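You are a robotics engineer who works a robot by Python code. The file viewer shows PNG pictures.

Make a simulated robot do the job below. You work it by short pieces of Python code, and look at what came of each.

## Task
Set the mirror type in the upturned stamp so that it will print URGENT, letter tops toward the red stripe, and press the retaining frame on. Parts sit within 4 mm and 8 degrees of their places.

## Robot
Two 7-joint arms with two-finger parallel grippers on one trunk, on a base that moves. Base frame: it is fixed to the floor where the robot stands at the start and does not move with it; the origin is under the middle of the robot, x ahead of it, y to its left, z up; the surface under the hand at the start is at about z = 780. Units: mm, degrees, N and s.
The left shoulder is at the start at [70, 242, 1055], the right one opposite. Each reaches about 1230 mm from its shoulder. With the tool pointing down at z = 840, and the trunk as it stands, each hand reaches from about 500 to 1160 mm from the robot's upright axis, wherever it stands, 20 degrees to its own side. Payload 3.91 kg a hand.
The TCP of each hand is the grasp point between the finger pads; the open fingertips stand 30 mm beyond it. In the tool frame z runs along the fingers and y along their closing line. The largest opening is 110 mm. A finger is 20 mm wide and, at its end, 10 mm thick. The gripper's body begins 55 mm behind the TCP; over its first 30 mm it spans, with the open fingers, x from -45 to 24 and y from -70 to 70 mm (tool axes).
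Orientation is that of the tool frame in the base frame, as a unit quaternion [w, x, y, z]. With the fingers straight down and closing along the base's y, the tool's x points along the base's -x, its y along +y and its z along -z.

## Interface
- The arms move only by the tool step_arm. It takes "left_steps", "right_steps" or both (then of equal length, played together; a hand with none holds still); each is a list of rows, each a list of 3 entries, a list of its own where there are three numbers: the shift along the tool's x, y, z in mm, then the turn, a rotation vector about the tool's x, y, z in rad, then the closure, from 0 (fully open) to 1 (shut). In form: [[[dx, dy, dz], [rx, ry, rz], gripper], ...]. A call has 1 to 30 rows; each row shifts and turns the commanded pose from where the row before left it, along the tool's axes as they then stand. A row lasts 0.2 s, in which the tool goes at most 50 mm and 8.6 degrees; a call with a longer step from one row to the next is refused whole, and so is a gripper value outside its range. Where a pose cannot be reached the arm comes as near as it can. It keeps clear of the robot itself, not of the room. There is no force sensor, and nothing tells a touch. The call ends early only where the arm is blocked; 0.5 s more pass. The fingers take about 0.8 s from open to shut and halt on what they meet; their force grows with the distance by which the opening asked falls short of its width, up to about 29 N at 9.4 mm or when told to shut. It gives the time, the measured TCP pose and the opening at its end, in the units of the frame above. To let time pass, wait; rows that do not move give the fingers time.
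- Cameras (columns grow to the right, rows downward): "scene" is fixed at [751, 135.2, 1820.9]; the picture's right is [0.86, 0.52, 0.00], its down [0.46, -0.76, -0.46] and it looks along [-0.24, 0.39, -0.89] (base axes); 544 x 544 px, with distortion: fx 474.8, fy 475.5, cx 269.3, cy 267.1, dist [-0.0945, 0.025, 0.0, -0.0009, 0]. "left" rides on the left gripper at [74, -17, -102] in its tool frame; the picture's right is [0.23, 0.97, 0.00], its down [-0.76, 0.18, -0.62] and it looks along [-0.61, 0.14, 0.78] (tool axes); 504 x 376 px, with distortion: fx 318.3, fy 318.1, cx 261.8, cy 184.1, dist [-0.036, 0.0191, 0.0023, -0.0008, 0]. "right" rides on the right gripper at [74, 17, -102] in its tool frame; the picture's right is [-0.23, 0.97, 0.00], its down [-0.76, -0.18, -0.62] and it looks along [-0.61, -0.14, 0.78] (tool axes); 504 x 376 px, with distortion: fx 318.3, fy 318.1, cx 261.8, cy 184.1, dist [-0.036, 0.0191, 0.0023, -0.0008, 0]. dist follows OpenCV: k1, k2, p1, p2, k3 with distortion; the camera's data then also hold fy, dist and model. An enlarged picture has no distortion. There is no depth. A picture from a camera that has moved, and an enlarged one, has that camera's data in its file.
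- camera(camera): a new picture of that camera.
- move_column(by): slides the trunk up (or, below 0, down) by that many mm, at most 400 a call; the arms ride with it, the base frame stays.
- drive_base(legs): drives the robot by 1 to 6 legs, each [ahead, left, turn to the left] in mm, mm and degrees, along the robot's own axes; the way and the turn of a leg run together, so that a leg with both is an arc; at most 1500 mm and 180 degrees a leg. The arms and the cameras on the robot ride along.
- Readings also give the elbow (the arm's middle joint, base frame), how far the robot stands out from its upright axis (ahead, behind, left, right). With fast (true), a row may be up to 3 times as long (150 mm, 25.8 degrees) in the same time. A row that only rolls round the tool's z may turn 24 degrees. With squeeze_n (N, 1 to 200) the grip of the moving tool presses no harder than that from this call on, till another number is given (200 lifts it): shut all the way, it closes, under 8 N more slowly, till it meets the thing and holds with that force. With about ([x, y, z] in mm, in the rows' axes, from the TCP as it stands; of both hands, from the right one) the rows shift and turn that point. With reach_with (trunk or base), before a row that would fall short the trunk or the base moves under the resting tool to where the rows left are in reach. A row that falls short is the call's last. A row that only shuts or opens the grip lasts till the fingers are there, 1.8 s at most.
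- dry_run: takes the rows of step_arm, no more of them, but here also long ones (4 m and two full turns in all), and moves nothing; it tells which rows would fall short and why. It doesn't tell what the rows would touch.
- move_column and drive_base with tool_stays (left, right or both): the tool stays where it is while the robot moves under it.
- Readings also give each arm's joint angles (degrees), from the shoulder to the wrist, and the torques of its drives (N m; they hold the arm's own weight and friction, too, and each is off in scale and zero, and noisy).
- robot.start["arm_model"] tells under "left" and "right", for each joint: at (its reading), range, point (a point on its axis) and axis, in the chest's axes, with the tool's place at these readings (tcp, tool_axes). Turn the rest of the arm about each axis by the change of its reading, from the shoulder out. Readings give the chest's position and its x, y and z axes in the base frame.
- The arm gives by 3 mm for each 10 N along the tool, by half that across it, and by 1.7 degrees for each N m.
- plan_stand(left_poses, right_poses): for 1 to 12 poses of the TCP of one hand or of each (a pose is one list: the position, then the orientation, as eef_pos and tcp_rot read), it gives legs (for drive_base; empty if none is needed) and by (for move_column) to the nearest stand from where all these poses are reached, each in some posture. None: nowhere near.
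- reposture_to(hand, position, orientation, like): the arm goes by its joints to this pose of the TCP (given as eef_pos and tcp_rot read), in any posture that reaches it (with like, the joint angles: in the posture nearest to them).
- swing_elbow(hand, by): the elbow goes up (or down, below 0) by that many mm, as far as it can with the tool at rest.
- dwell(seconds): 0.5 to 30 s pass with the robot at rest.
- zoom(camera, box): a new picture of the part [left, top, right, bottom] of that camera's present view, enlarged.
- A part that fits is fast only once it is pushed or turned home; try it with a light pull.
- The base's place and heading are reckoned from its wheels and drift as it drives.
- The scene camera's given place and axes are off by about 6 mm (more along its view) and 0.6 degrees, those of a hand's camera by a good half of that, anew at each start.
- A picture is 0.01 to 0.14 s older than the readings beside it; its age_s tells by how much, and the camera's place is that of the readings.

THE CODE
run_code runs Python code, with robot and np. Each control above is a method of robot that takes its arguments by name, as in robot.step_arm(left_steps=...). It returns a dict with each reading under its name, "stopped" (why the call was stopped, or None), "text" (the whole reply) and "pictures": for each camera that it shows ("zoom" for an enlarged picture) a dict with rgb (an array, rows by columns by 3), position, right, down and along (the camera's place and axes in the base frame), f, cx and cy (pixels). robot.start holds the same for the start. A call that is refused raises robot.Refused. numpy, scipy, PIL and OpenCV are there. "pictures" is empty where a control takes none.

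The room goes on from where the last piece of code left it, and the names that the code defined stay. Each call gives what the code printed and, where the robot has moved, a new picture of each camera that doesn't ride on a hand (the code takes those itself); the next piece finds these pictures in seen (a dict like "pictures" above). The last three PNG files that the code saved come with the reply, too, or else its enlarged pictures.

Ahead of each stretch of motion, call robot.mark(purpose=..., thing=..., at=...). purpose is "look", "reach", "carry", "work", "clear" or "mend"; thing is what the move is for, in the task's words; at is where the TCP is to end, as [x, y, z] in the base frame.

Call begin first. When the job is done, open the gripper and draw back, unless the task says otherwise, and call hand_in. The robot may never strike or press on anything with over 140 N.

Request:
begin()

```text
The code runs in /workdir/runs/start0.
time_s: 0.0
left_eef_pos: [465.5, 683.2, 1195.6]
left_tcp_rot: [-0.001, -0.001, 1.0, -0.001]
left_width: 109.9
left_joint angles: [34.0, 114.8, -13.9, 108.1, 116.9, -103.4, 11.0]
left_joint torques: [7.98, 40.02, 14.61, -7.1, -0.13, 0.1, 0.29]
left_elbow: [-22.2, 736.3, 1256.4]
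right_eef_pos: [739.6, 10.5, 1114.3]
right_tcp_rot: [-0.001, 0.0, 1.0, 0.0]
right_width: 110.3
right_joint angles: [93.1, 22.9, -66.1, 96.3, -84.3, 114.3, -104.9]
right_joint torques: [51.33, -1.37, 15.68, -0.8, 0.07, 0.03, 0.02]
right_elbow: [579.0, -422.8, 1099.0]
trunk travel left (down, up): [-500.0, 440.0]
robot x, y, heading: [1.9, -0.1, -0.1]
stands out: [796.0, 270.0, 829.0, 508.0]
chest position: [7.4, 2.7, 1054.0]
chest axes: [[1.0, 0.0, -0.0071], [0.0, 1.0, -0.0039], [0.0071, 0.0039, 1.0]]
at 0 s; pictures: scene
```

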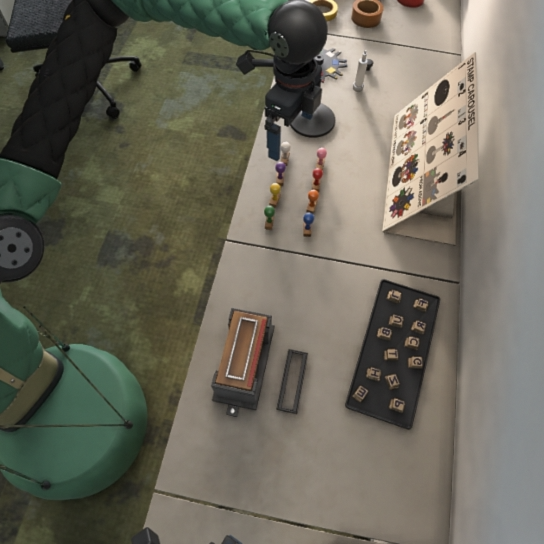

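```python
print(robot.start.keys())
print(robot.start['text'])
print(robot.start['arm_model'])
from PIL import Image
import cv2
def save(p,name):
    Image.fromarray(p['rgb']).save(name)
def pinfo(p): return {k:v for k,v in p.items() if k!='rgb'}
z1=robot.zoom(camera='scene',box=[195,295,325,425])['pictures']['zoom']; save(z1,'z1.png'); print(pinfo(z1))
z2=robot.zoom(camera='scene',box=[320,275,475,430])['pictures']['zoom']; save(z2,'z2.png'); print(pinfo(z2))
r=robot.camera(camera='right')['pictures']['right']; save(r,'r.png'); print(pinfo(r))
```

```text
dict_keys(['stopped', 'text', 'time_s', 'left_eef_pos', 'left_tcp_rot', 'left_width', 'left_joint angles', 'left_joint torques', 'left_elbow', 'right_eef_pos', 'right_tcp_rot', 'right_width', 'right_joint angles', 'right_joint torques', 'right_elbow', 'trunk travel left (down, up)', 'robot x, y, heading', 'stands out', 'chest position', 'chest axes', 'pictures', 'arm_model'])
time_s: 0.0
left_eef_pos: [465.5, 683.2, 1195.6]
left_tcp_rot: [-0.001, -0.001, 1.0, -0.001]
left_width: 109.9
left_joint angles: [34.0, 114.8, -13.9, 108.1, 116.9, -103.4, 11.0]
left_joint torques: [7.98, 40.02, 14.61, -7.1, -0.13, 0.1, 0.29]
left_elbow: [-22.2, 736.3, 1256.4]
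right_eef_pos: [739.6, 10.5, 1114.3]
right_tcp_rot: [-0.001, 0.0, 1.0, 0.0]
right_width: 110.3
right_joint angles: [93.1, 22.9, -66.1, 96.3, -84.3, 114.3, -104.9]
right_joint torques: [51.33, -1.37, 15.68, -0.8, 0.07, 0.03, 0.02]
right_elbow: [579.0, -422.8, 1099.0]
trunk travel left (down, up): [-500.0, 440.0]
robot x, y, heading: [1.9, -0.1, -0.1]
stands out: [796.0, 270.0, 829.0, 508.0]
chest position: [7.4, 2.7, 1054.0]
chest axes: [[1.0, 0.0, -0.0071], [0.0, 1.0, -0.0039], [0.0071, 0.0039, 1.0]]
{'left': {'at': [34.0, 114.85, -13.86, 108.07, 116.95, -103.38, 10.99], 'range': [[-66.0, 170.0], [-23.0, 147.0], [-147.0, 147.0], [2.0, 144.0], [-164.0, 164.0], [-115.0, 115.0], [-172.0, 172.0]], 'point': [[62.5, 151.8, 1.8], [62.5, 238.4, 2.1], [23.9, 385.4, 58.9], [-31.7, 732.1, 205.2], [122.7, 735.4, 260.6], [445.8, 672.1, 343.0], [446.5, 672.4, 288.0]], 'axis': [[0.0, -1.0, -0.0039], [0.8251, -0.0022, 0.565], [0.2375, -0.9061, -0.3502], [0.3001, 0.4113, -0.8607], [-0.952, 0.1866, -0.2428], [-0.1901, -0.9817, -0.009], [-0.0132, -0.0066, 0.9999]], 'slides': [False, False, False, False, False, False, False], 'tcp': [448.3, 673.3, 153.0], 'tool_axes': [[-0.9999, -0.0003, -0.0132], [-0.0004, 1.0, 0.0066], [0.0132, 0.0066, -0.9999]]}, 'right': {'at': [93.09, 22.93, -66.1, 96.26, -84.31, 114.34, -104.89], 'range': [[-66.0, 170.0], [-23.0, 147.0], [-147.0, 147.0], [2.0, 144.0], [-164.0, 164.0], [-115.0, 115.0], [-172.0, 172.0]], 'point': [[62.5, -160.0, 0.6], [62.5, -246.6, 0.2], [211.6, -309.8, 9.1], [571.9, -426.2, 45.8], [643.7, -296.9, 116.7], [721.2, 1.1, 259.6], [722.0, 1.4, 204.6]], 'axis': [[0.0, -1.0, -0.0039], [0.061, 0.0039, -0.9981], [0.9193, -0.3898, 0.0547], [-0.2133, -0.3766, 0.9015], [0.2285, 0.8779, 0.4208], [-0.9664, 0.257, -0.0113], [0.0134, 0.0064, -0.9999]],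 'slides': [False, False, False, False, False, False, False], 'tcp': [723.8, 2.3, 69.6], 'tool_axes': [[-0.9999, 0.0, -0.0134], [-0.0001, 1.0, 0.0064], [0.0134, 0.0064, -0.9999]]}}
{'position': array([ 751. ,  135.2, 1820.9]), 'right': array([0.8557, 0.5175, 0.    ]), 'down': array([ 0.4595, -0.7598, -0.46  ]), 'along': array([-0.2381,  0.3937, -0.8879]), 'f': 1960.1, 'cx': 310.5, 'cy': -115.1, 'age_s': 0.079}
{'position': array([ 751. ,  135.2, 1820.9]), 'right': array([0.8557, 0.5175, 0.    ]), 'down': array([ 0.4595, -0.7598, -0.46  ]), 'along': array([-0.2381,  0.3937, -0.8879]), 'f': 1602.5, 'cx': -171.4, 'cy': -24.1, 'age_s': 0.079}
{'position': array([ 665.3,   28.8, 1215.3]), 'right': array([ 0.227 ,  0.9739, -0.0016]), 'down': array([ 0.7622, -0.1766,  0.6229]), 'along': array([ 0.6063, -0.1426, -0.7823]), 'f': 318.3, 'cx': 261.8, 'cy': 184.1, 'fy': 318.1, 'dist': array([-0.036 ,  0.0191,  0.0023, -0.0008,  0.    ]), 'model': 'radial', 'age_s': 0.024}
at 0 s; pictures: z1.png, z2.png, r.png
```

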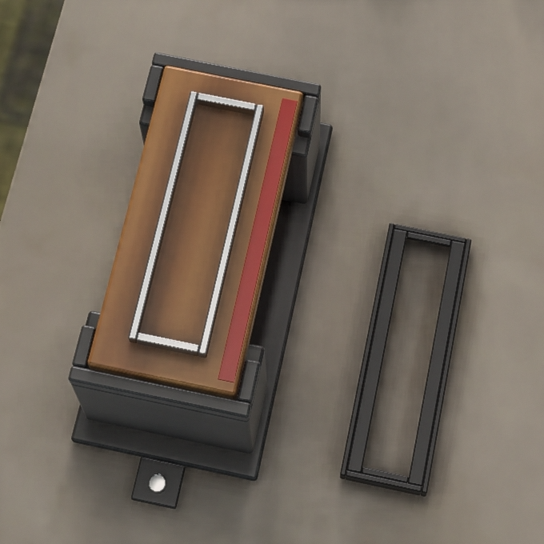

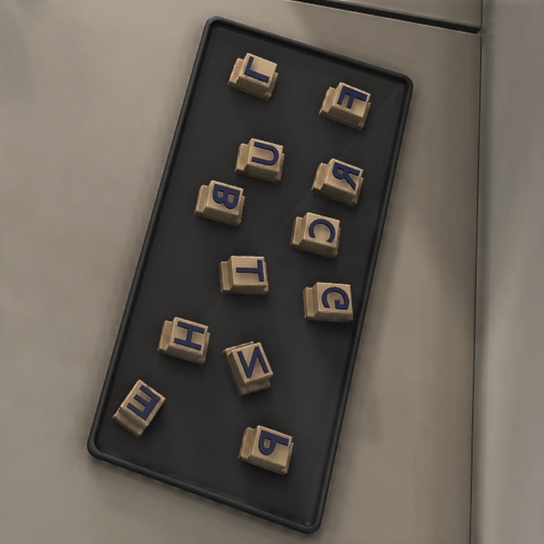

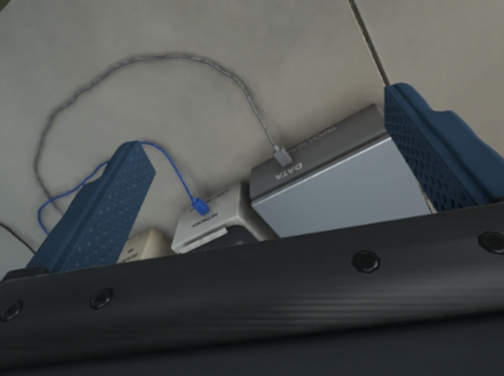

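```python
def ray(p,u,v):
    if 'dist' in p:
        K=np.array([[p['f'],0,p['cx']],[0,p.get('fy',p['f']),p['cy']],[0,0,1]])
        x,y=cv2.undistortPoints(np.array([[[u,v]]],float),K,np.array(p['dist'],float))[0,0]
    else:
        x=(u-p['cx'])/p['f'];y=(v-p['cy'])/p['f']
    return np.array(p['along'])+x*np.array(p['right'])+y*np.array(p['down'])
def atz(p,u,v,z):
    d=ray(p,u,v);o=np.array(p['position']);return o+d*(z-o[2])/d[2]
def proj(p,P):
    P=np.atleast_2d(np.array(P,float))-np.array(p['position'])
    R=np.array([p['right'],p['down'],p['along']])
    C=np.linalg.solve(R.T,P.T).T
    K=np.array([[p['f'],0,p['cx']],[0,p.get('fy',p['f']),p['cy']],[0,0,1]])
    d=np.array(p.get('dist',np.zeros(5)),float)
    return cv2.projectPoints(C,np.zeros(3),np.zeros(3),K,d)[0][:,0]
np.set_printoptions(precision=2,suppress=True,linewidth=150)
for n,(u,v) in dict(a=(390,225),b=(470,240),c=(425,493),d=(341,477)).items(): print('frame',atz(z1,u,v,788))
for n,(u,v) in dict(a=(191,92),b=(263,105),c=(206,355),d=(130,340)).items(): print('rim',atz(z1,u,v,850))
for n,(u,v) in dict(a=(74,440),b=(255,478),c=(332,126)).items(): print('base',atz(z1,u,v,783))
for n,(u,v) in dict(L=(257,70),F=(350,98),U=(264,153),R=(344,177),B=(224,195),C=(321,230),T=(249,270),G=(333,297),H=(188,335),N=(252,362),E=(143,402),P=(272,444)).items(): print(n,atz(z2,u,v,805))
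s=robot.camera(camera='scene')['pictures']['scene']
l=robot.camera(camera='left')['pictures']['left']; save(l,'l.png'); print(pinfo(l))
za=robot.zoom(camera='scene',box=[360,280,445,365])['pictures']['zoom']; save(za,'za.png')
zb=robot.zoom(camera='scene',box=[345,338,430,423])['pictures']['zoom']; save(zb,'zb.png')
```

```text
frame [619.01 437.11 788.  ]
frame [660.37 452.29 788.  ]
frame [705.34 323.83 788.  ]
frame [664.51 308.45 788.  ]
rim [500.4  427.42 850.  ]
rim [536.85 440.91 850.  ]
rim [582.23 314.05 850.  ]
rim [545.82 300.77 850.  ]
base [535.69 253.53 783.  ]
base [626.41 285.91 783.  ]
base [561.77 471.38 783.  ]
L [770.59 676.43 805.  ]
F [833.91 690.16 805.  ]
U [799.89 622.55 805.  ]
R [852.82 634.53 805.  ]
B [789.32 581.29 805.  ]
C [854.29 592.2  805.  ]
T [824.88 542.7  805.  ]
G [878.82 554.32 805.  ]
H [809.21 483.24 805.  ]
N [851.39 488.54 805.  ]
E [803.25 430.05 805.  ]
P [883.06 448.18 805.  ]
{'position': array([ 392.6,  665.6, 1295.9]), 'right': array([-0.23,  0.97, -0.  ]), 'down': array([0.76, 0.18, 0.62]), 'along': array([ 0.61,  0.14, -0.78]), 'f': 318.3, 'cx': 261.8, 'cy': 184.1, 'fy': 318.1, 'dist': array([-0.04,  0.02,  0.  , -0.  ,  0.  ]), 'model': 'radial', 'age_s': 0.056}
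at 0 s; pictures: l.png, za.png, zb.png
```

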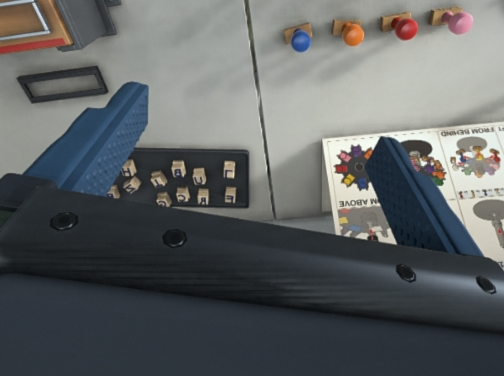

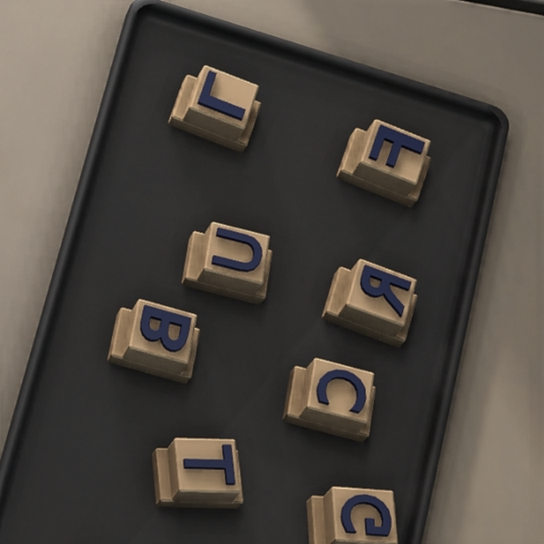

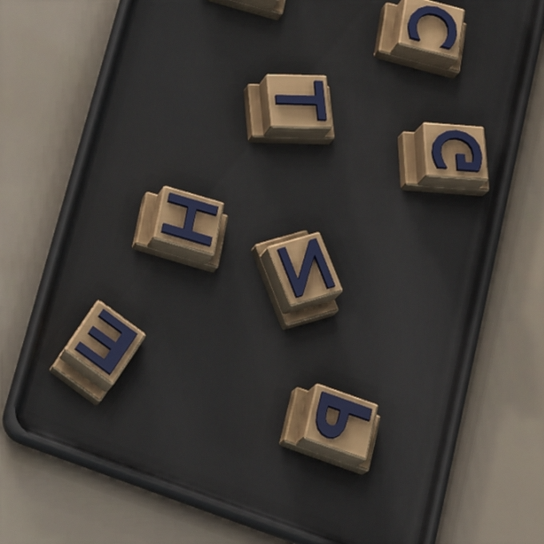

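```python
def rect(p,c,z,half=(100,100),sc=4,ang=0):
    # top view: image right = base -y.. rotated; image up = +x (rotated by ang about z)
    a=np.radians(ang); up=np.array([np.cos(a),np.sin(a),0]); rt=np.array([np.sin(a),-np.cos(a),0])
    W=int(2*half[0]*sc);H=int(2*half[1]*sc)
    uu,vv=np.meshgrid((np.arange(W)-W/2)/sc,(np.arange(H)-H/2)/sc)
    P=np.array([c[0],c[1],z])+uu[...,None]*rt-vv[...,None]*up
    q=proj(p,P.reshape(-1,3)).reshape(H,W,2).astype(np.float32)
    return cv2.remap(p['rgb'],q[...,0],q[...,1],cv2.INTER_CUBIC)
Image.fromarray(rect(z2,(835,560),805,half=(160,80),sc=4,ang=20)).save('t1.png')
zc=robot.zoom(camera='scene',box=[200,345,285,430])['pictures']['zoom']; save(zc,'zc.png')
zd=robot.zoom(camera='left',box=[0,0,130,130])['pictures']['zoom']; save(zd,'zd.png')
```

```text
at 0 s; pictures: t1.png, zc.png, zd.png
```

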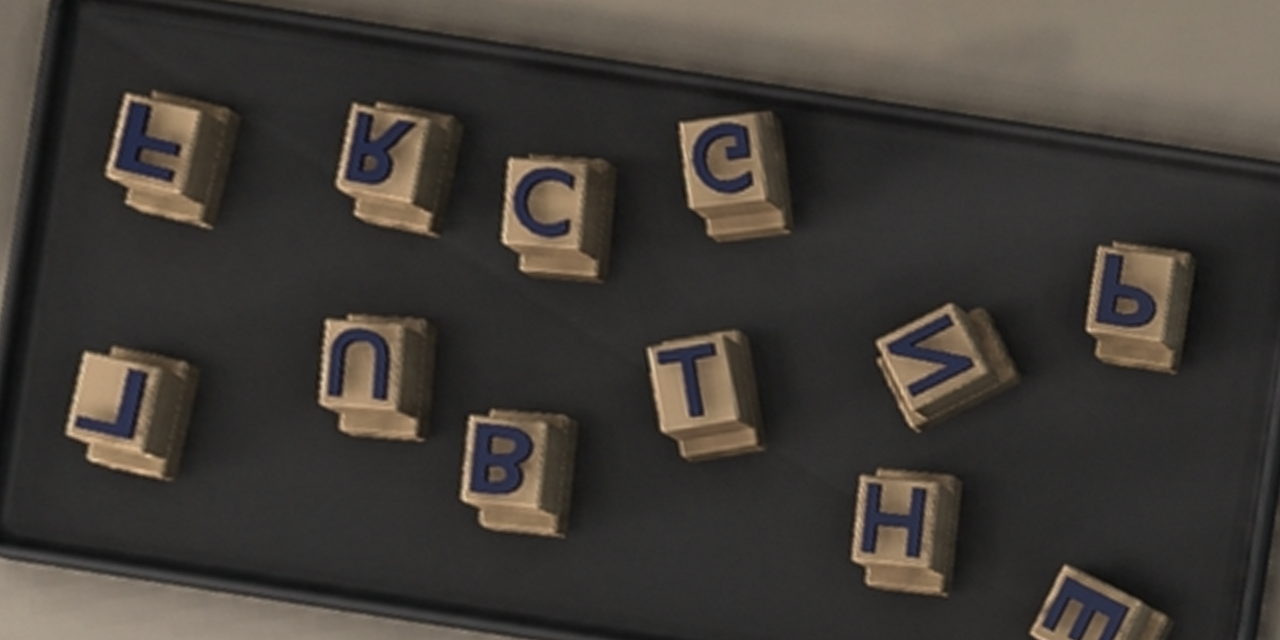

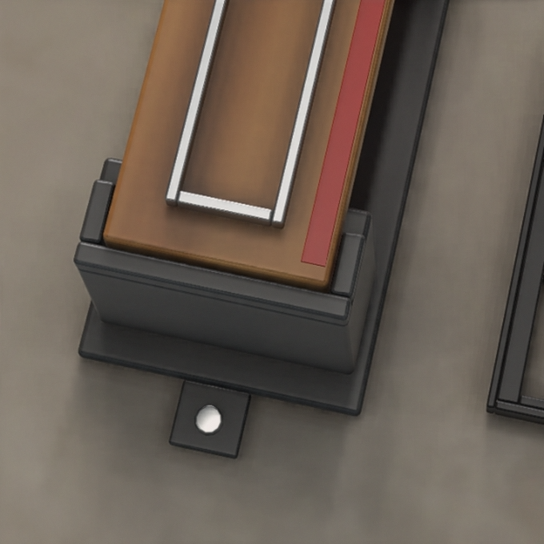

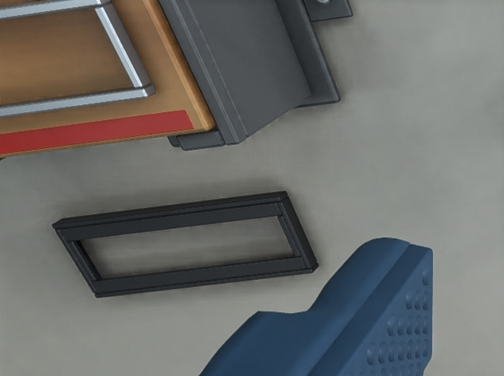

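```python
def tri(obs):
    A=np.zeros((3,3));b=np.zeros(3);rs=[]
    for p,(u,v) in obs:
        d=ray(p,u,v);d/=np.linalg.norm(d);M=np.eye(3)-np.outer(d,d);A+=M;b+=M@np.array(p['position']);rs.append((M,np.array(p['position'])))
    X=np.linalg.solve(A,b)
    return X,[round(float(np.linalg.norm(M@(X-o))),2) for M,o in rs]
print('stripe out',tri([(z1,(297,101)),(zd,(193,128))]))
print('stripe in',tri([(z1,(282,99)),(zd,(185,110))]))
print('rim',tri([(z1,(263,105)),(zd,(154,95))]))
print('base corner',tri([(z1,(332,126)),(zd,(339,101))]))
print('frame b',tri([(z1,(470,240)),(zd,(313,272))]))
print('frame c',tri([(z1,(426,490)),(zd,(96,297))]))
ze=robot.zoom(camera='left',box=[100,130,260,230])['pictures']['zoom']; save(ze,'ze.png')
zf=robot.zoom(camera='scene',box=[215,300,300,385])['pictures']['zoom']; save(zf,'zf.png')
zg=robot.zoom(camera='scene',box=[255,340,335,420])['pictures']['zoom']; save(zg,'zg.png')
```

```text
stripe out (array([555.01, 445.45, 870.09]), [0.18, 0.18])
stripe in (array([547.86, 442.7 , 869.49]), [0.06, 0.06])
rim (array([542.46, 433.23, 874.72]), [0.19, 0.19])
base corner (array([559.69, 474.35, 773.15]), [0.36, 0.36])
frame b (array([659.75, 455.46, 778.37]), [0.31, 0.31])
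frame c (array([704.86, 326.78, 781.  ]), [0.17, 0.17])
at 0 s; pictures: ze.png, zf.png, zg.png
```

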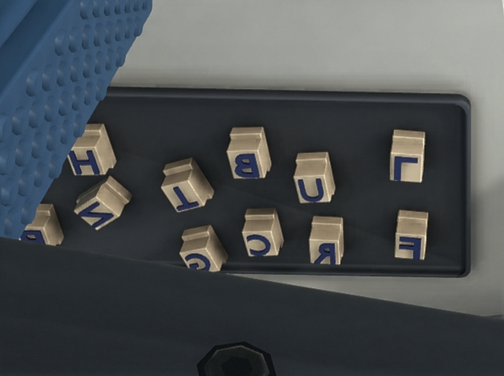

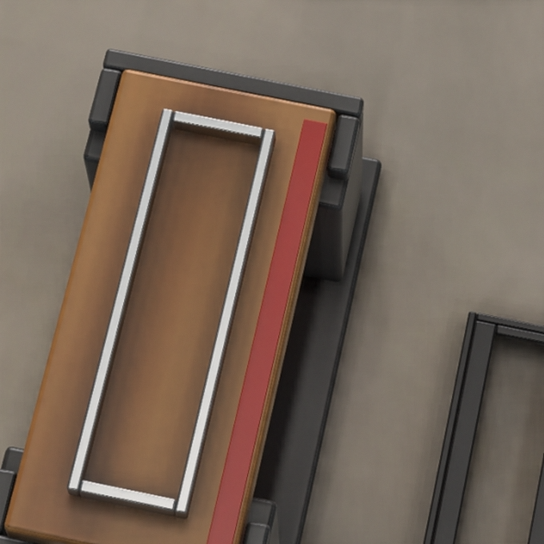

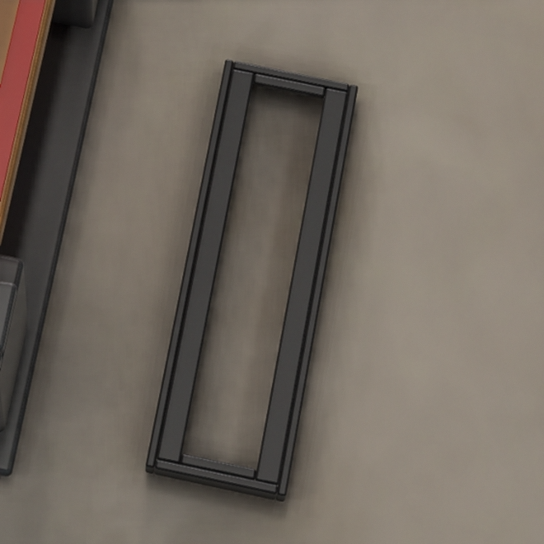

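```python
tiles=[];ZS={}
approx=dict(U=(800,622),R=(853,634),G=(879,554),E=(803,430),N=(851,488),T=(825,543))
for n,c in approx.items():
    u,v=proj(s,[c[0],c[1],800])[0]
    zz=robot.zoom(camera='scene',box=[int(u-20),int(v-20),int(u+20),int(v+20)])['pictures']['zoom'];ZS[n]=zz
    tiles.append(rect(zz,c,805,half=(25,25),sc=8,ang=20))
Image.fromarray(np.vstack([np.hstack(tiles[:3]),np.hstack(tiles[3:])])).save('t1.png')

from scipy.spatial.transform import Rotation as Rot
def q2R(q): return Rot.from_quat([q[1],q[2],q[3],q[0]]).as_matrix()
def R2q(R):
    q=Rot.from_matrix(R).as_quat();return [q[3],q[0],q[1],q[2]]
def Rpsi(psi):
    a=np.radians(psi);y=np.array([np.cos(a),np.sin(a),0]);z=np.array([0,0,-1.]);return np.column_stack([np.cross(y,z),y,z])
def rows_from(p,R,poses):
    rows=[]
    for (p2,R2,g) in poses:
        p2=np.array(p2,float)
        rows.append([(R.T@(p2-p)).tolist(),Rot.from_matrix(R.T@R2).as_rotvec().tolist(),float(g)]);p,R=p2,R2
    return rows
p0=np.array(robot.start['left_eef_pos']);R0=q2R(robot.start['left_tcp_rot'])
seq=[((800,622,900),20),((800,622,820),20),((800,622,960),20),((680,470,970),110),((560,325,970),200),((560,325,910),200),((560,325,970),200),((825,543,900),208),((825,543,820),208)]
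r=robot.dry_run(left_steps=rows_from(p0,R0,[(p,Rpsi(a),0.6) for p,a in seq]));print(r['text'])
```

```text
every row is in reach
at 0 s; pictures: scene, t1.png
```

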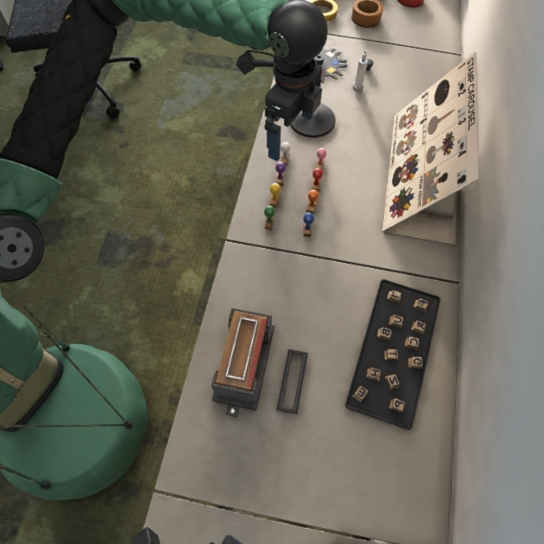

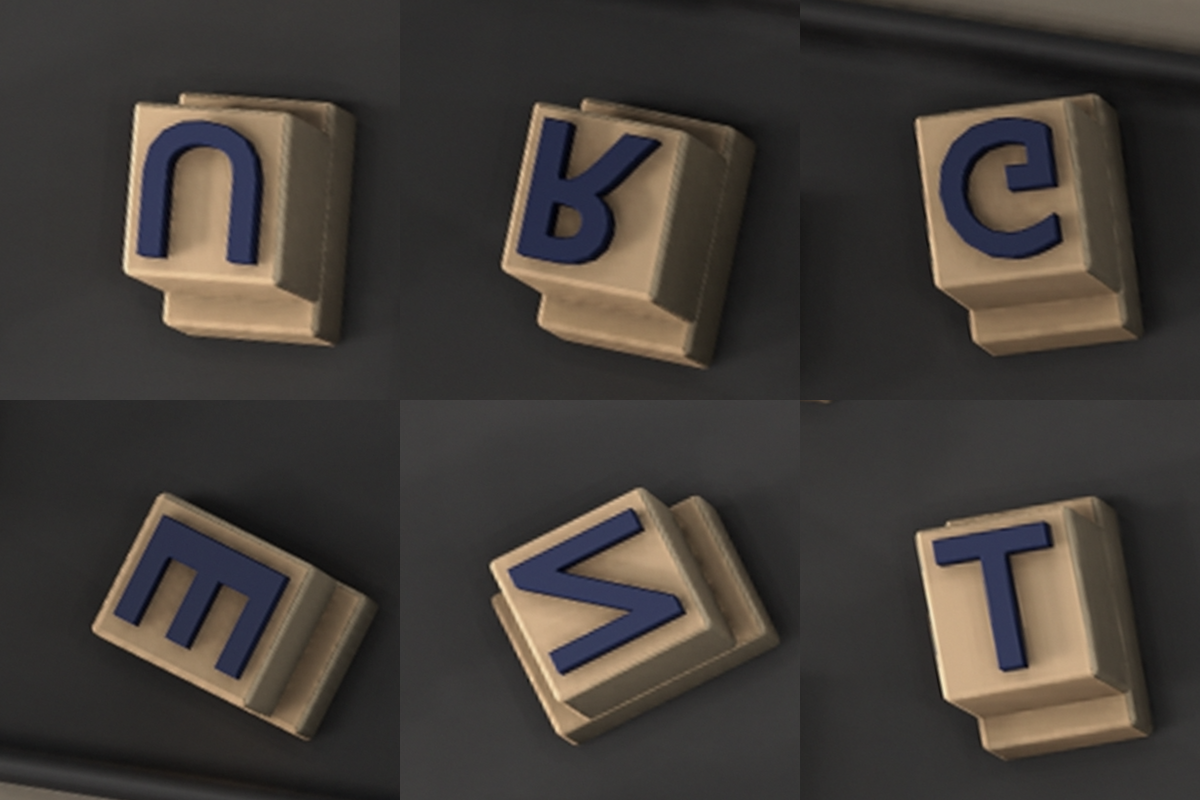

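```python
zh=robot.zoom(camera='scene',box=[330,160,544,374])['pictures']['zoom']; save(zh,'zh.png')
zi=robot.zoom(camera='scene',box=[180,0,400,220])['pictures']['zoom']; save(zi,'zi.png')
w1=atz(s,459,283,775);w2=atz(s,453,500,775);print(w1,w2)
d=(w2-w1)/np.linalg.norm(w2-w1);nw=np.array([d[1],-d[0]]);print(nw)
for n,c in approx.items(): print(n,(np.array(c)-w1[:2])@nw)
print(atz(s,383,229,775),atz(s,455,244,775))
for z in (900,950,1000): print(atz(s,478,178,z))
print(tri([(s,(383,229)),(l,(322,139))]))
```

```text
[895.68 804.31 775.  ] [1067.23  336.21  775.  ]
[-0.94 -0.34]
U 152.57249030975683
R 98.67971068474259
G 101.7938809582192
E 215.81950164780844
N 150.79362669663956
T 156.28151757619804
[666.34 847.87 775.  ] [846.75 904.97 775.  ]
[ 818.5  1024.08  900.  ]
[814.84 975.82 950.  ]
[ 811.17  927.55 1000.  ]
(array([665.61, 846.57, 774.15]), [1.72, 1.72])
at 0 s; pictures: zh.png, zi.png
```

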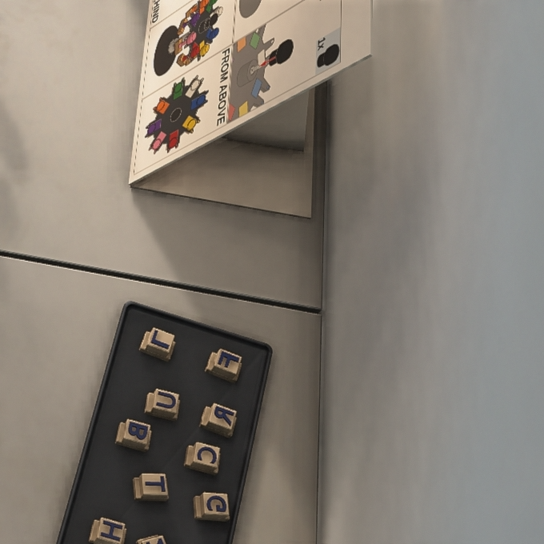

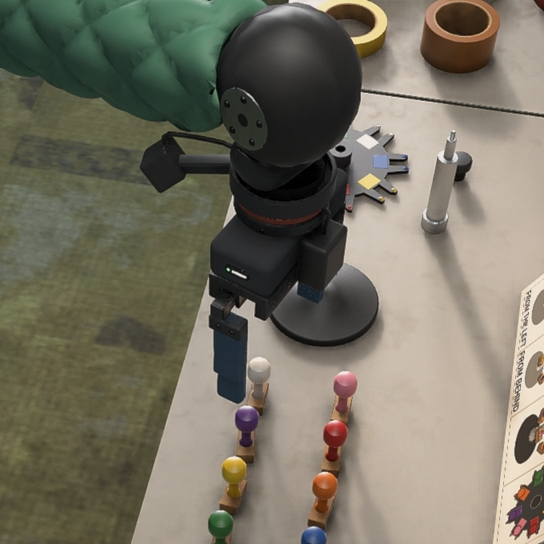

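```python
from scipy.interpolate import CubicSpline, PchipInterpolator
ST={'r':robot.start}
def cur():
    r=ST['r'];return np.array(r['left_eef_pos'],float),q2R(r['left_tcp_rot'])
def psi_of(R,near=110):
    a=np.degrees(np.arctan2(R[1,1],R[0,1]));return a+360*np.round((near-a)/360)
ST['psi']=90.;ST['g']=0.
def G(w): return float(np.clip(1-w/110.,0,1))
def plan(wps,vmax=42,wmax=8.0,nmin=2,ramp=2):
    # wps: list of (pos,psi,g); smooth path from the present pose
    p,R=cur();ps=psi_of(R,ST['psi'])
    X=np.array([[*p,ps,ST['g']]]+[[*w[0],w[1],w[2]] for w in wps],float)
    d=np.maximum(np.maximum(np.linalg.norm(np.diff(X[:,:3],axis=0),axis=1)/vmax,np.abs(np.diff(X[:,3]))/wmax),1e-3)
    t=np.r_[0,np.cumsum(d)];f=PchipInterpolator(t,X)
    tt=np.linspace(0,t[-1],600);Y=f(tt)
    dd=np.maximum(np.maximum(np.linalg.norm(np.diff(Y[:,:3],axis=0),axis=1)/vmax,np.abs(np.diff(Y[:,3]))/wmax),1e-7)
    sarc=np.r_[0,np.cumsum(dd)];L=sarc[-1]
    n=nmin
    while True:
        k=np.arange(n);w=np.minimum(1,np.minimum((k+1)/(ramp+1),(n-k)/(ramp+1)))
        if w.sum()>=L:break
        n+=1
    sk=np.cumsum(w)/w.sum()*L
    Z=f(np.interp(sk,sarc,tt))
    tilt=Rot.from_matrix(Rpsi(ps).T@R).as_rotvec()
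    poses=[(z[:3],Rpsi(z[3])@Rot.from_rotvec(tilt*(1-(i+1)/n)).as_matrix(),float(np.clip(z[4],0,1))) for i,z in enumerate(Z)]
    return rows_from(p,R,poses),Z
def show(r):
    p=np.array(r['left_eef_pos']);R=q2R(r['left_tcp_rot'])
    print('t',r['time_s'],'pos',p,'psi %.2f'%psi_of(R,ST['psi']),'z-axis deg',np.degrees(R[:2,2]),'w',r['left_width'],'stopped',r['stopped'])
    print('   joints',r['left_joint angles'],'tq',r['left_joint torques'],'elbow',r['left_elbow'],'chest',r['chest position'])
def go(wps,extra=None,**kw):
    sq=kw.pop('squeeze_n',None)
    rows,Z=plan(wps,**kw)
    if extra: rows+=extra
    while rows:
        a=dict(left_steps=rows[:30]);rows=rows[30:]
        if sq:a['squeeze_n']=sq
        r=robot.step_arm(**a);ST['r']=r
        if r['stopped']:print(r['text']);break
    ST['psi']=wps[-1][1];ST['g']=wps[-1][2] if not extra else extra[-1][2]
    show(r);return r
def snap(box=None,name=None):
    p=robot.camera(camera='left')['pictures']['left'] if box is None else robot.zoom(camera='left',box=[int(round(b)) for b in box])['pictures']['zoom']
    p=dict(p);p['tcp'],p['R']=cur()
    if name:save(p,name)
    return p
for p_ in (l,zd,ze): p_['tcp'],p_['R']=cur()
robot.mark(purpose='reach',thing='type U',at=[800,624,915])
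r=go([((800,624,915),15,G(38))])
print(r['text'])
h1=snap(name='h1.png')
```

```text
t 4.2 pos [799.2 621.9 916.1] psi 14.79 z-axis deg [0.23 0.11] w 38.2 stopped None
   joints [-44.0, 123.5, 27.4, 86.1, 115.7, -71.0, -63.1] tq [34.95, 31.04, 14.5, -7.65, -0.08, 0.07, 0.31] elbow [313.6, 687.6, 1258.9] chest [10.3, 3.1, 1055.5]
time_s: 4.2
left_eef_pos: [799.2, 621.9, 916.1]
left_tcp_rot: [0.001, 0.61, 0.792, 0.002]
left_width: 38.2
left_joint angles: [-44.0, 123.5, 27.4, 86.1, 115.7, -71.0, -63.1]
left_joint torques: [34.95, 31.04, 14.5, -7.65, -0.08, 0.07, 0.31]
left_elbow: [313.6, 687.6, 1258.9]
right_eef_pos: [739.9, 10.6, 1114.3]
right_tcp_rot: [-0.001, 0.0, 1.0, 0.0]
right_width: 110.3
right_joint angles: [93.2, 22.9, -66.0, 96.6, -84.2, 114.4, -104.6]
right_joint torques: [52.22, -1.16, 16.24, -1.15, -0.12, 0.15, 0.15]
right_elbow: [582.6, -419.5, 1098.8]
left joints allow a turn about the tool's z of: [110.0, -250.0]
trunk travel left (down, up): [-500.0, 440.0]
robot x, y, heading: [1.9, -0.1, -0.1]
stands out: [859.0, 270.0, 779.0, 508.0]
chest position: [10.3, 3.1, 1055.5]
chest axes: [[1.0, 0.0, -0.0098], [0.0, 1.0, -0.0035], [0.0098, 0.0035, 0.9999]]
at 4 s; pictures: scene, h1.png
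```

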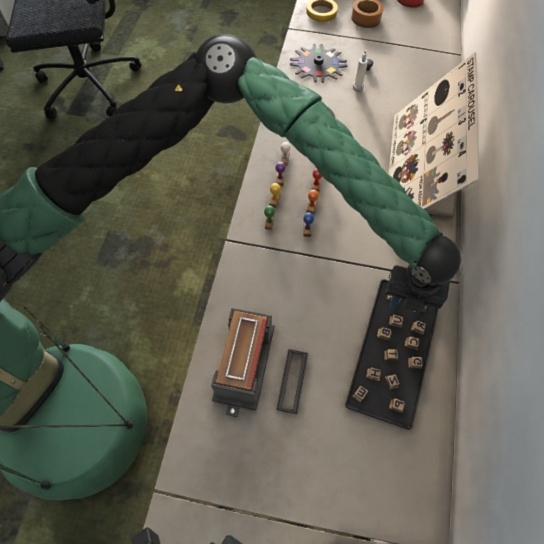

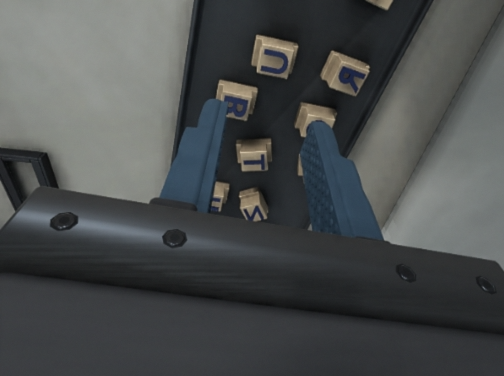

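```python
h1U=snap([233,25,317,88],'a.png')
h1R=snap([305,42,389,105],'b.png')
h1F=snap([190,70,360,197],'c.png')
print(pinfo(h1U))
```

```text
{'position': array([ 762. ,  689.2, 1017.7]), 'right': array([0.88, 0.47, 0.01]), 'down': array([ 0.36, -0.69,  0.62]), 'along': array([ 0.3 , -0.55, -0.78]), 'f': 1854.4, 'cx': 173.6, 'cy': 939.4, 'age_s': 0.055, 'tcp': array([799.2, 621.9, 916.1]), 'R': array([[-0.26,  0.97,  0.  ],
       [ 0.97,  0.26,  0.  ],
       [ 0.  ,  0.  , -1.  ]])}
at 4 s; pictures: a.png, b.png, c.png
```

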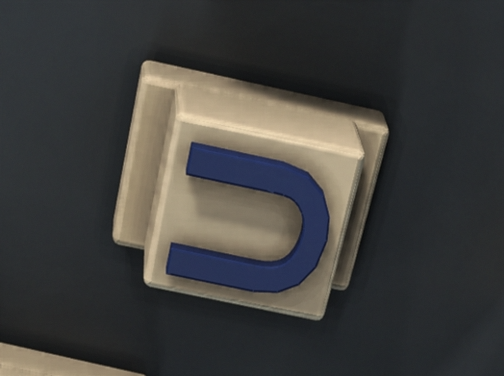

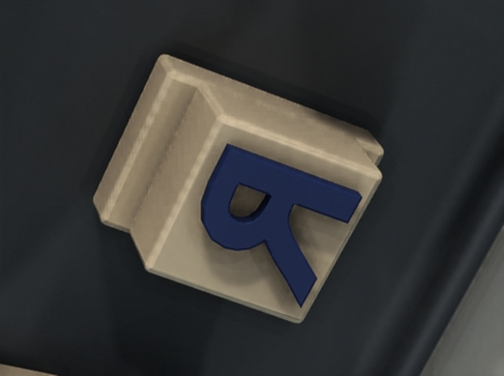

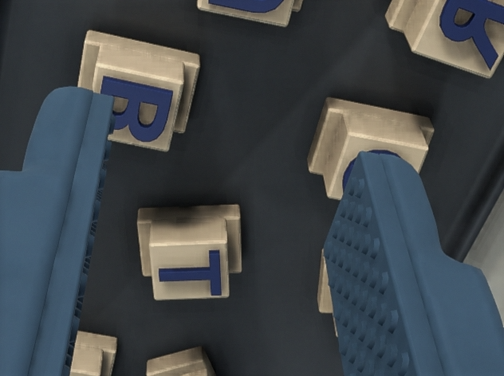

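```python
cU=[(177,114),(364,153),(323,321),(143,286)]
for z in (792,797,802):
    P=np.array([atz(h1U,u,v,z) for u,v in cU]);print(z,P.mean(0),np.linalg.norm(P-np.roll(P,-1,0),axis=1),np.degrees(np.arctan2(*(P[1]-P[0]+P[2]-P[3])[1::-1])))
cs=[proj(ZS['U'],[800+ (np.sin(np.radians(20))*(u-200)/8 - np.cos(np.radians(20))*(v-200)/8), 622+(-np.cos(np.radians(20))*(u-200)/8 - np.sin(np.radians(20))*(v-200)/8),805])[0] for u,v in [(123,272),(135,102),(290,113),(277,287)]]
for a,b in zip(cU,cs): print(tri([(h1U,a),(ZS['U'],b)]))
for u,v in [(390,85),(416,112)]:pass
print('tip mid proj',proj(h1F,h1['tcp']+h1['R']@np.array([0,-19.1,30])),proj(h1F,h1['tcp']+h1['R']@np.array([0,19.1,30])))
im=h1F['rgb'].copy()
for sy in (-1,1):
    pts=[h1['tcp']+h1['R']@np.array(q) for q in [(10,sy*19.1,0),(10,sy*19.1,30),(-10,sy*19.1,30),(-10,sy*19.1,0)]]
    cv2.polylines(im,[proj(h1F,pts).round().astype(np.int32)],False,(255,255,0),1)
    pts=[h1['tcp']+h1['R']@np.array(q) for q in [(10,sy*19.1,30),(10,sy*29.1,30),(10,sy*29.1,0)]]
    cv2.polylines(im,[proj(h1F,pts).round().astype(np.int32)],False,(255,0,0),1)
Image.fromarray(im).resize((1008,752),Image.LANCZOS).save('a.png')
```

```text
792 [804.66 631.43 792.  ] [22.2  20.12 22.53 20.16] 16.80519905643772
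797 [803.71 632.71 797.  ] [21.71 19.68 22.03 19.72] 16.80519905643755
802 [802.77 633.99 802.  ] [21.22 19.23 21.53 19.27] 16.805199056437615
(array([790.3, 636.7, 787.5]), [1.42, 1.42])
(array([811.54, 643.01, 787.48]), [1.87, 1.87])
(array([817.13, 623.64, 788.43]), [2.1, 2.1])
(array([795.51, 617.25, 788.56]), [1.78, 1.78])
tip mid proj [[ 99.28 177.58]] [[329.52 224.54]]
at 4 s; pictures: a.png
```

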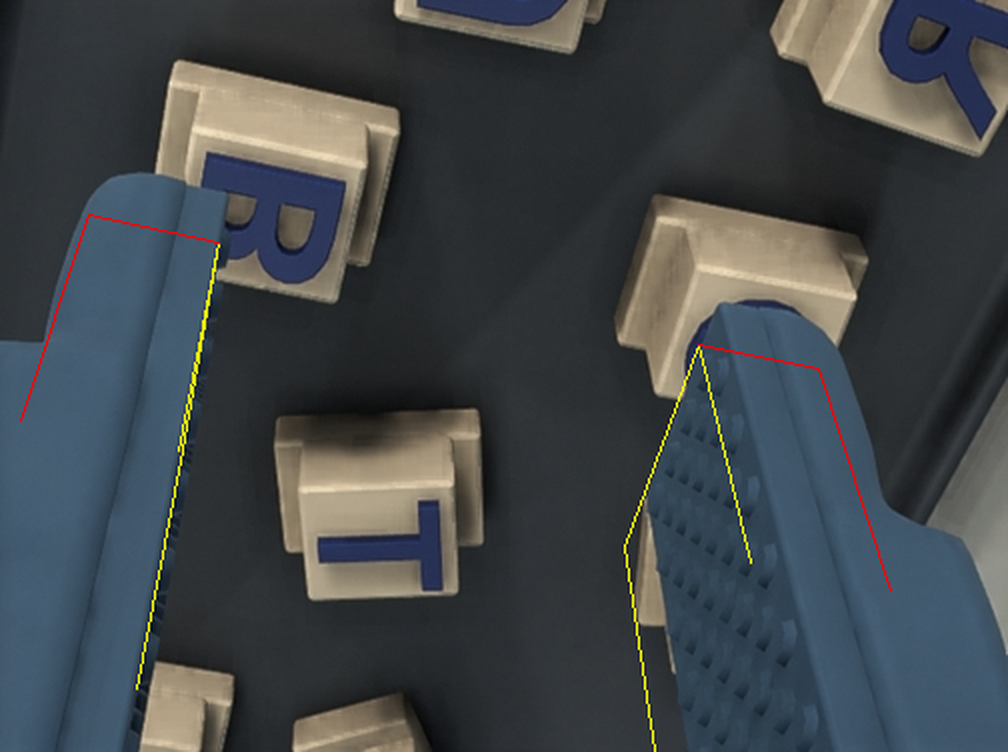

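```python
h1T=snap([212,123,296,186]); h1B=snap([195,68,279,131]); h1C=snap([275,88,359,151]); h1N=snap([210,173,294,236])
h1fl=snap([180,85,264,148]); h1fr=snap([280,110,364,173])
h1W=snap([190,20,390,170])
robot.mark(purpose='reach',thing='type U',at=[805.5,628,858])
r=go([((805.5,628,858),16.8,G(38))],vmax=30)
h2=snap(name='h2.png')
def zat(P,w=84):
    p=snap();u,v=proj(p,P)[0];h=w*376/504
    u=np.clip(u,w/2,504-w/2);v=np.clip(v,h/2,376-h/2)
    return snap([u-w/2,v-h/2,u+w/2,v+h/2])
h2U=zat([804.7,631.4,788],100);save(h2U,'a.png')
h2R=zat([857,643,788],100);save(h2R,'b.png')
```

```text
t 5.4 pos [805.4 627.8 859. ] psi 16.67 z-axis deg [ 0.09 -0.07] w 38.2 stopped None
   joints [-49.2, 123.8, 27.5, 84.7, 115.5, -66.7, -62.0] tq [36.58, 28.0, 13.97, -7.26, -0.27, 0.17, 0.32] elbow [330.4, 682.6, 1234.6] chest [10.6, 3.1, 1055.5]
at 5 s; pictures: scene, h2.png, a.png, b.png
```

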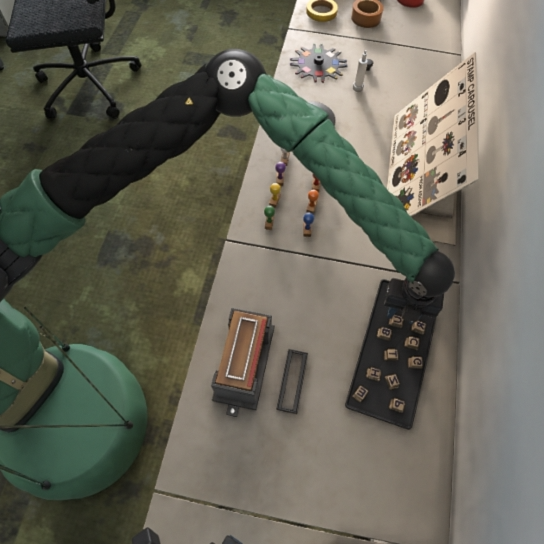

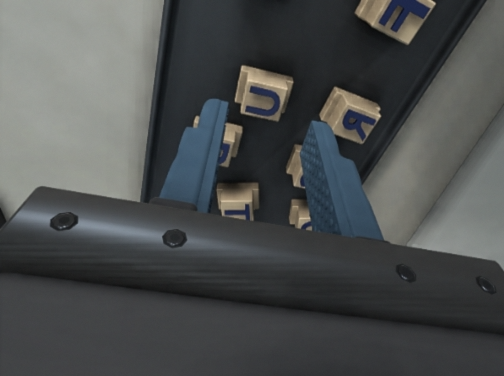

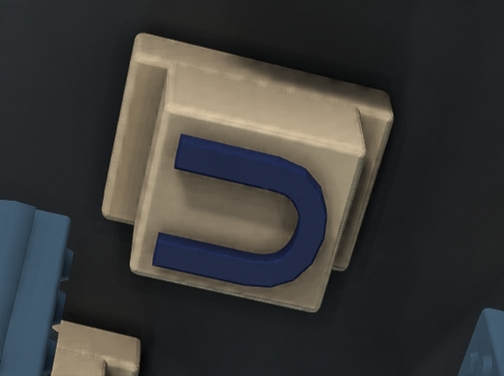

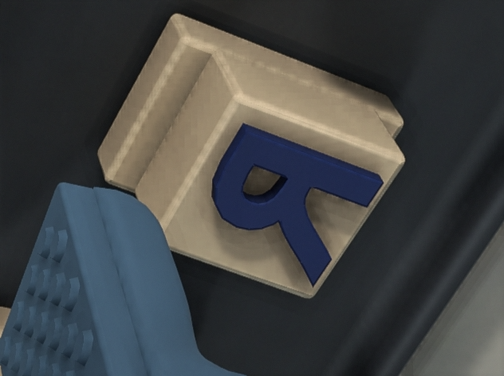

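```python
from scipy.optimize import least_squares
def Rz(a): a=np.radians(a);return np.array([[np.cos(a),-np.sin(a),0],[np.sin(a),np.cos(a),0],[0,0,1]])
def tpts(D):
    a,b,H,Lf,hf=D
    d={}
    for nx,sx in (('l',-1),('r',1)):
        for ny,sy in (('n',1),('f',-1)):
            d['t'+ny+nx]=(sx*a/2,sy*b/2,H);d['f'+ny+nx]=(sx*Lf/2,sy*b/2,hf);d['b'+ny+nx]=(sx*Lf/2,sy*b/2,0);d['k'+ny+nx]=(sx*a/2,sy*b/2,hf)
    return {k:np.array(v) for k,v in d.items()}
O=[('U',h1U,dict(tnl=(177,114),tnr=(364,153),tfr=(323,321),tfl=(143,286),fnr=(389,128),ffl=(112,243),ffr=(348,290),bnl=(143,60),bnr=(384,112))),
('U',h2U,dict(tnl=(164,106),tnr=(366,150),tfr=(318,313),tfl=(129,271),fnr=(394,115),ffl=(102,217),ffr=(344,271),bnl=(137,32),bnr=(389,92))),
('R',h1R,dict(tnl=(220,118),tnr=(384,174),tfr=(301,324),tfl=(146,269),bnl=(161,53),bfl=(92,200),ffl=(101,221),fnr=(384,151))),
('R',h2R,dict(tnl=(240,98),tnr=(406,158),tfr=(312,299),bnl=(174,12),bfl=(97,152),ffl=(106,180),fnr=(404,123)))]
def res(x):
    T=tpts(x[:5]);z0=x[5];ps={'U':x[6:9],'R':x[9:12]};r=[]
    for n,p,o in O:
        for k,uv in o.items():
            P=np.array([ps[n][0],ps[n][1],z0])+Rz(ps[n][2])@T[k];r+=list(proj(p,P)[0]-uv)
    return np.array(r)
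f=least_squares(res,[22,20,18,30,4,775,805,631,16,857,643,9]);print(f.x,np.sqrt(np.mean(f.fun**2)));print(f.fun)
lfl=None
Image.fromarray(np.hstack([h1fl['rgb'],h1fr['rgb']])).resize((2016,752),Image.LANCZOS).save('a.png')
```

```text
[ 21.01  18.95  19.43  28.97   7.13 782.75 802.56 633.99  16.58 853.4  647.6    8.97] 2.5328650882374433
[-0.83  0.86 -2.67  1.08 -3.52 -1.51  0.76 -1.55 -3.63  2.1   0.17 -0.45 -3.85 -0.61 -1.05  2.09 -4.28  1.21  3.19 -1.93  1.81  0.32  1.54 -0.07
  2.67  1.7   1.41 -0.57  0.84 -0.37  4.08 -0.73  0.69 -0.93  1.36 -1.13 -2.32 -1.81 -5.04  2.18 -3.46 -0.63 -3.22  0.3  -4.83  1.39 -3.27  1.12
 -3.8   0.41 -3.85  1.03  3.06 -3.38  6.59  1.59  5.43  1.24  2.23 -1.22  2.49  0.98  2.18  0.44  6.05 -1.06]
at 5 s; pictures: none, as the robot has not moved
```

```python
_=snap()
Image.fromarray(np.hstack([h1fl['rgb'],h1fr['rgb']])).resize((2016,752),Image.LANCZOS).save('f1.png')
Image.fromarray(l['rgb'][120:200,350:457]).resize((1070,800),Image.BICUBIC).save('f2.png')
Image.fromarray(zd['rgb'][200:376,280:504]).resize((896,704),Image.BICUBIC).save('f3.png')
```

```text
at 5 s; pictures: f2.png, f3.png
```

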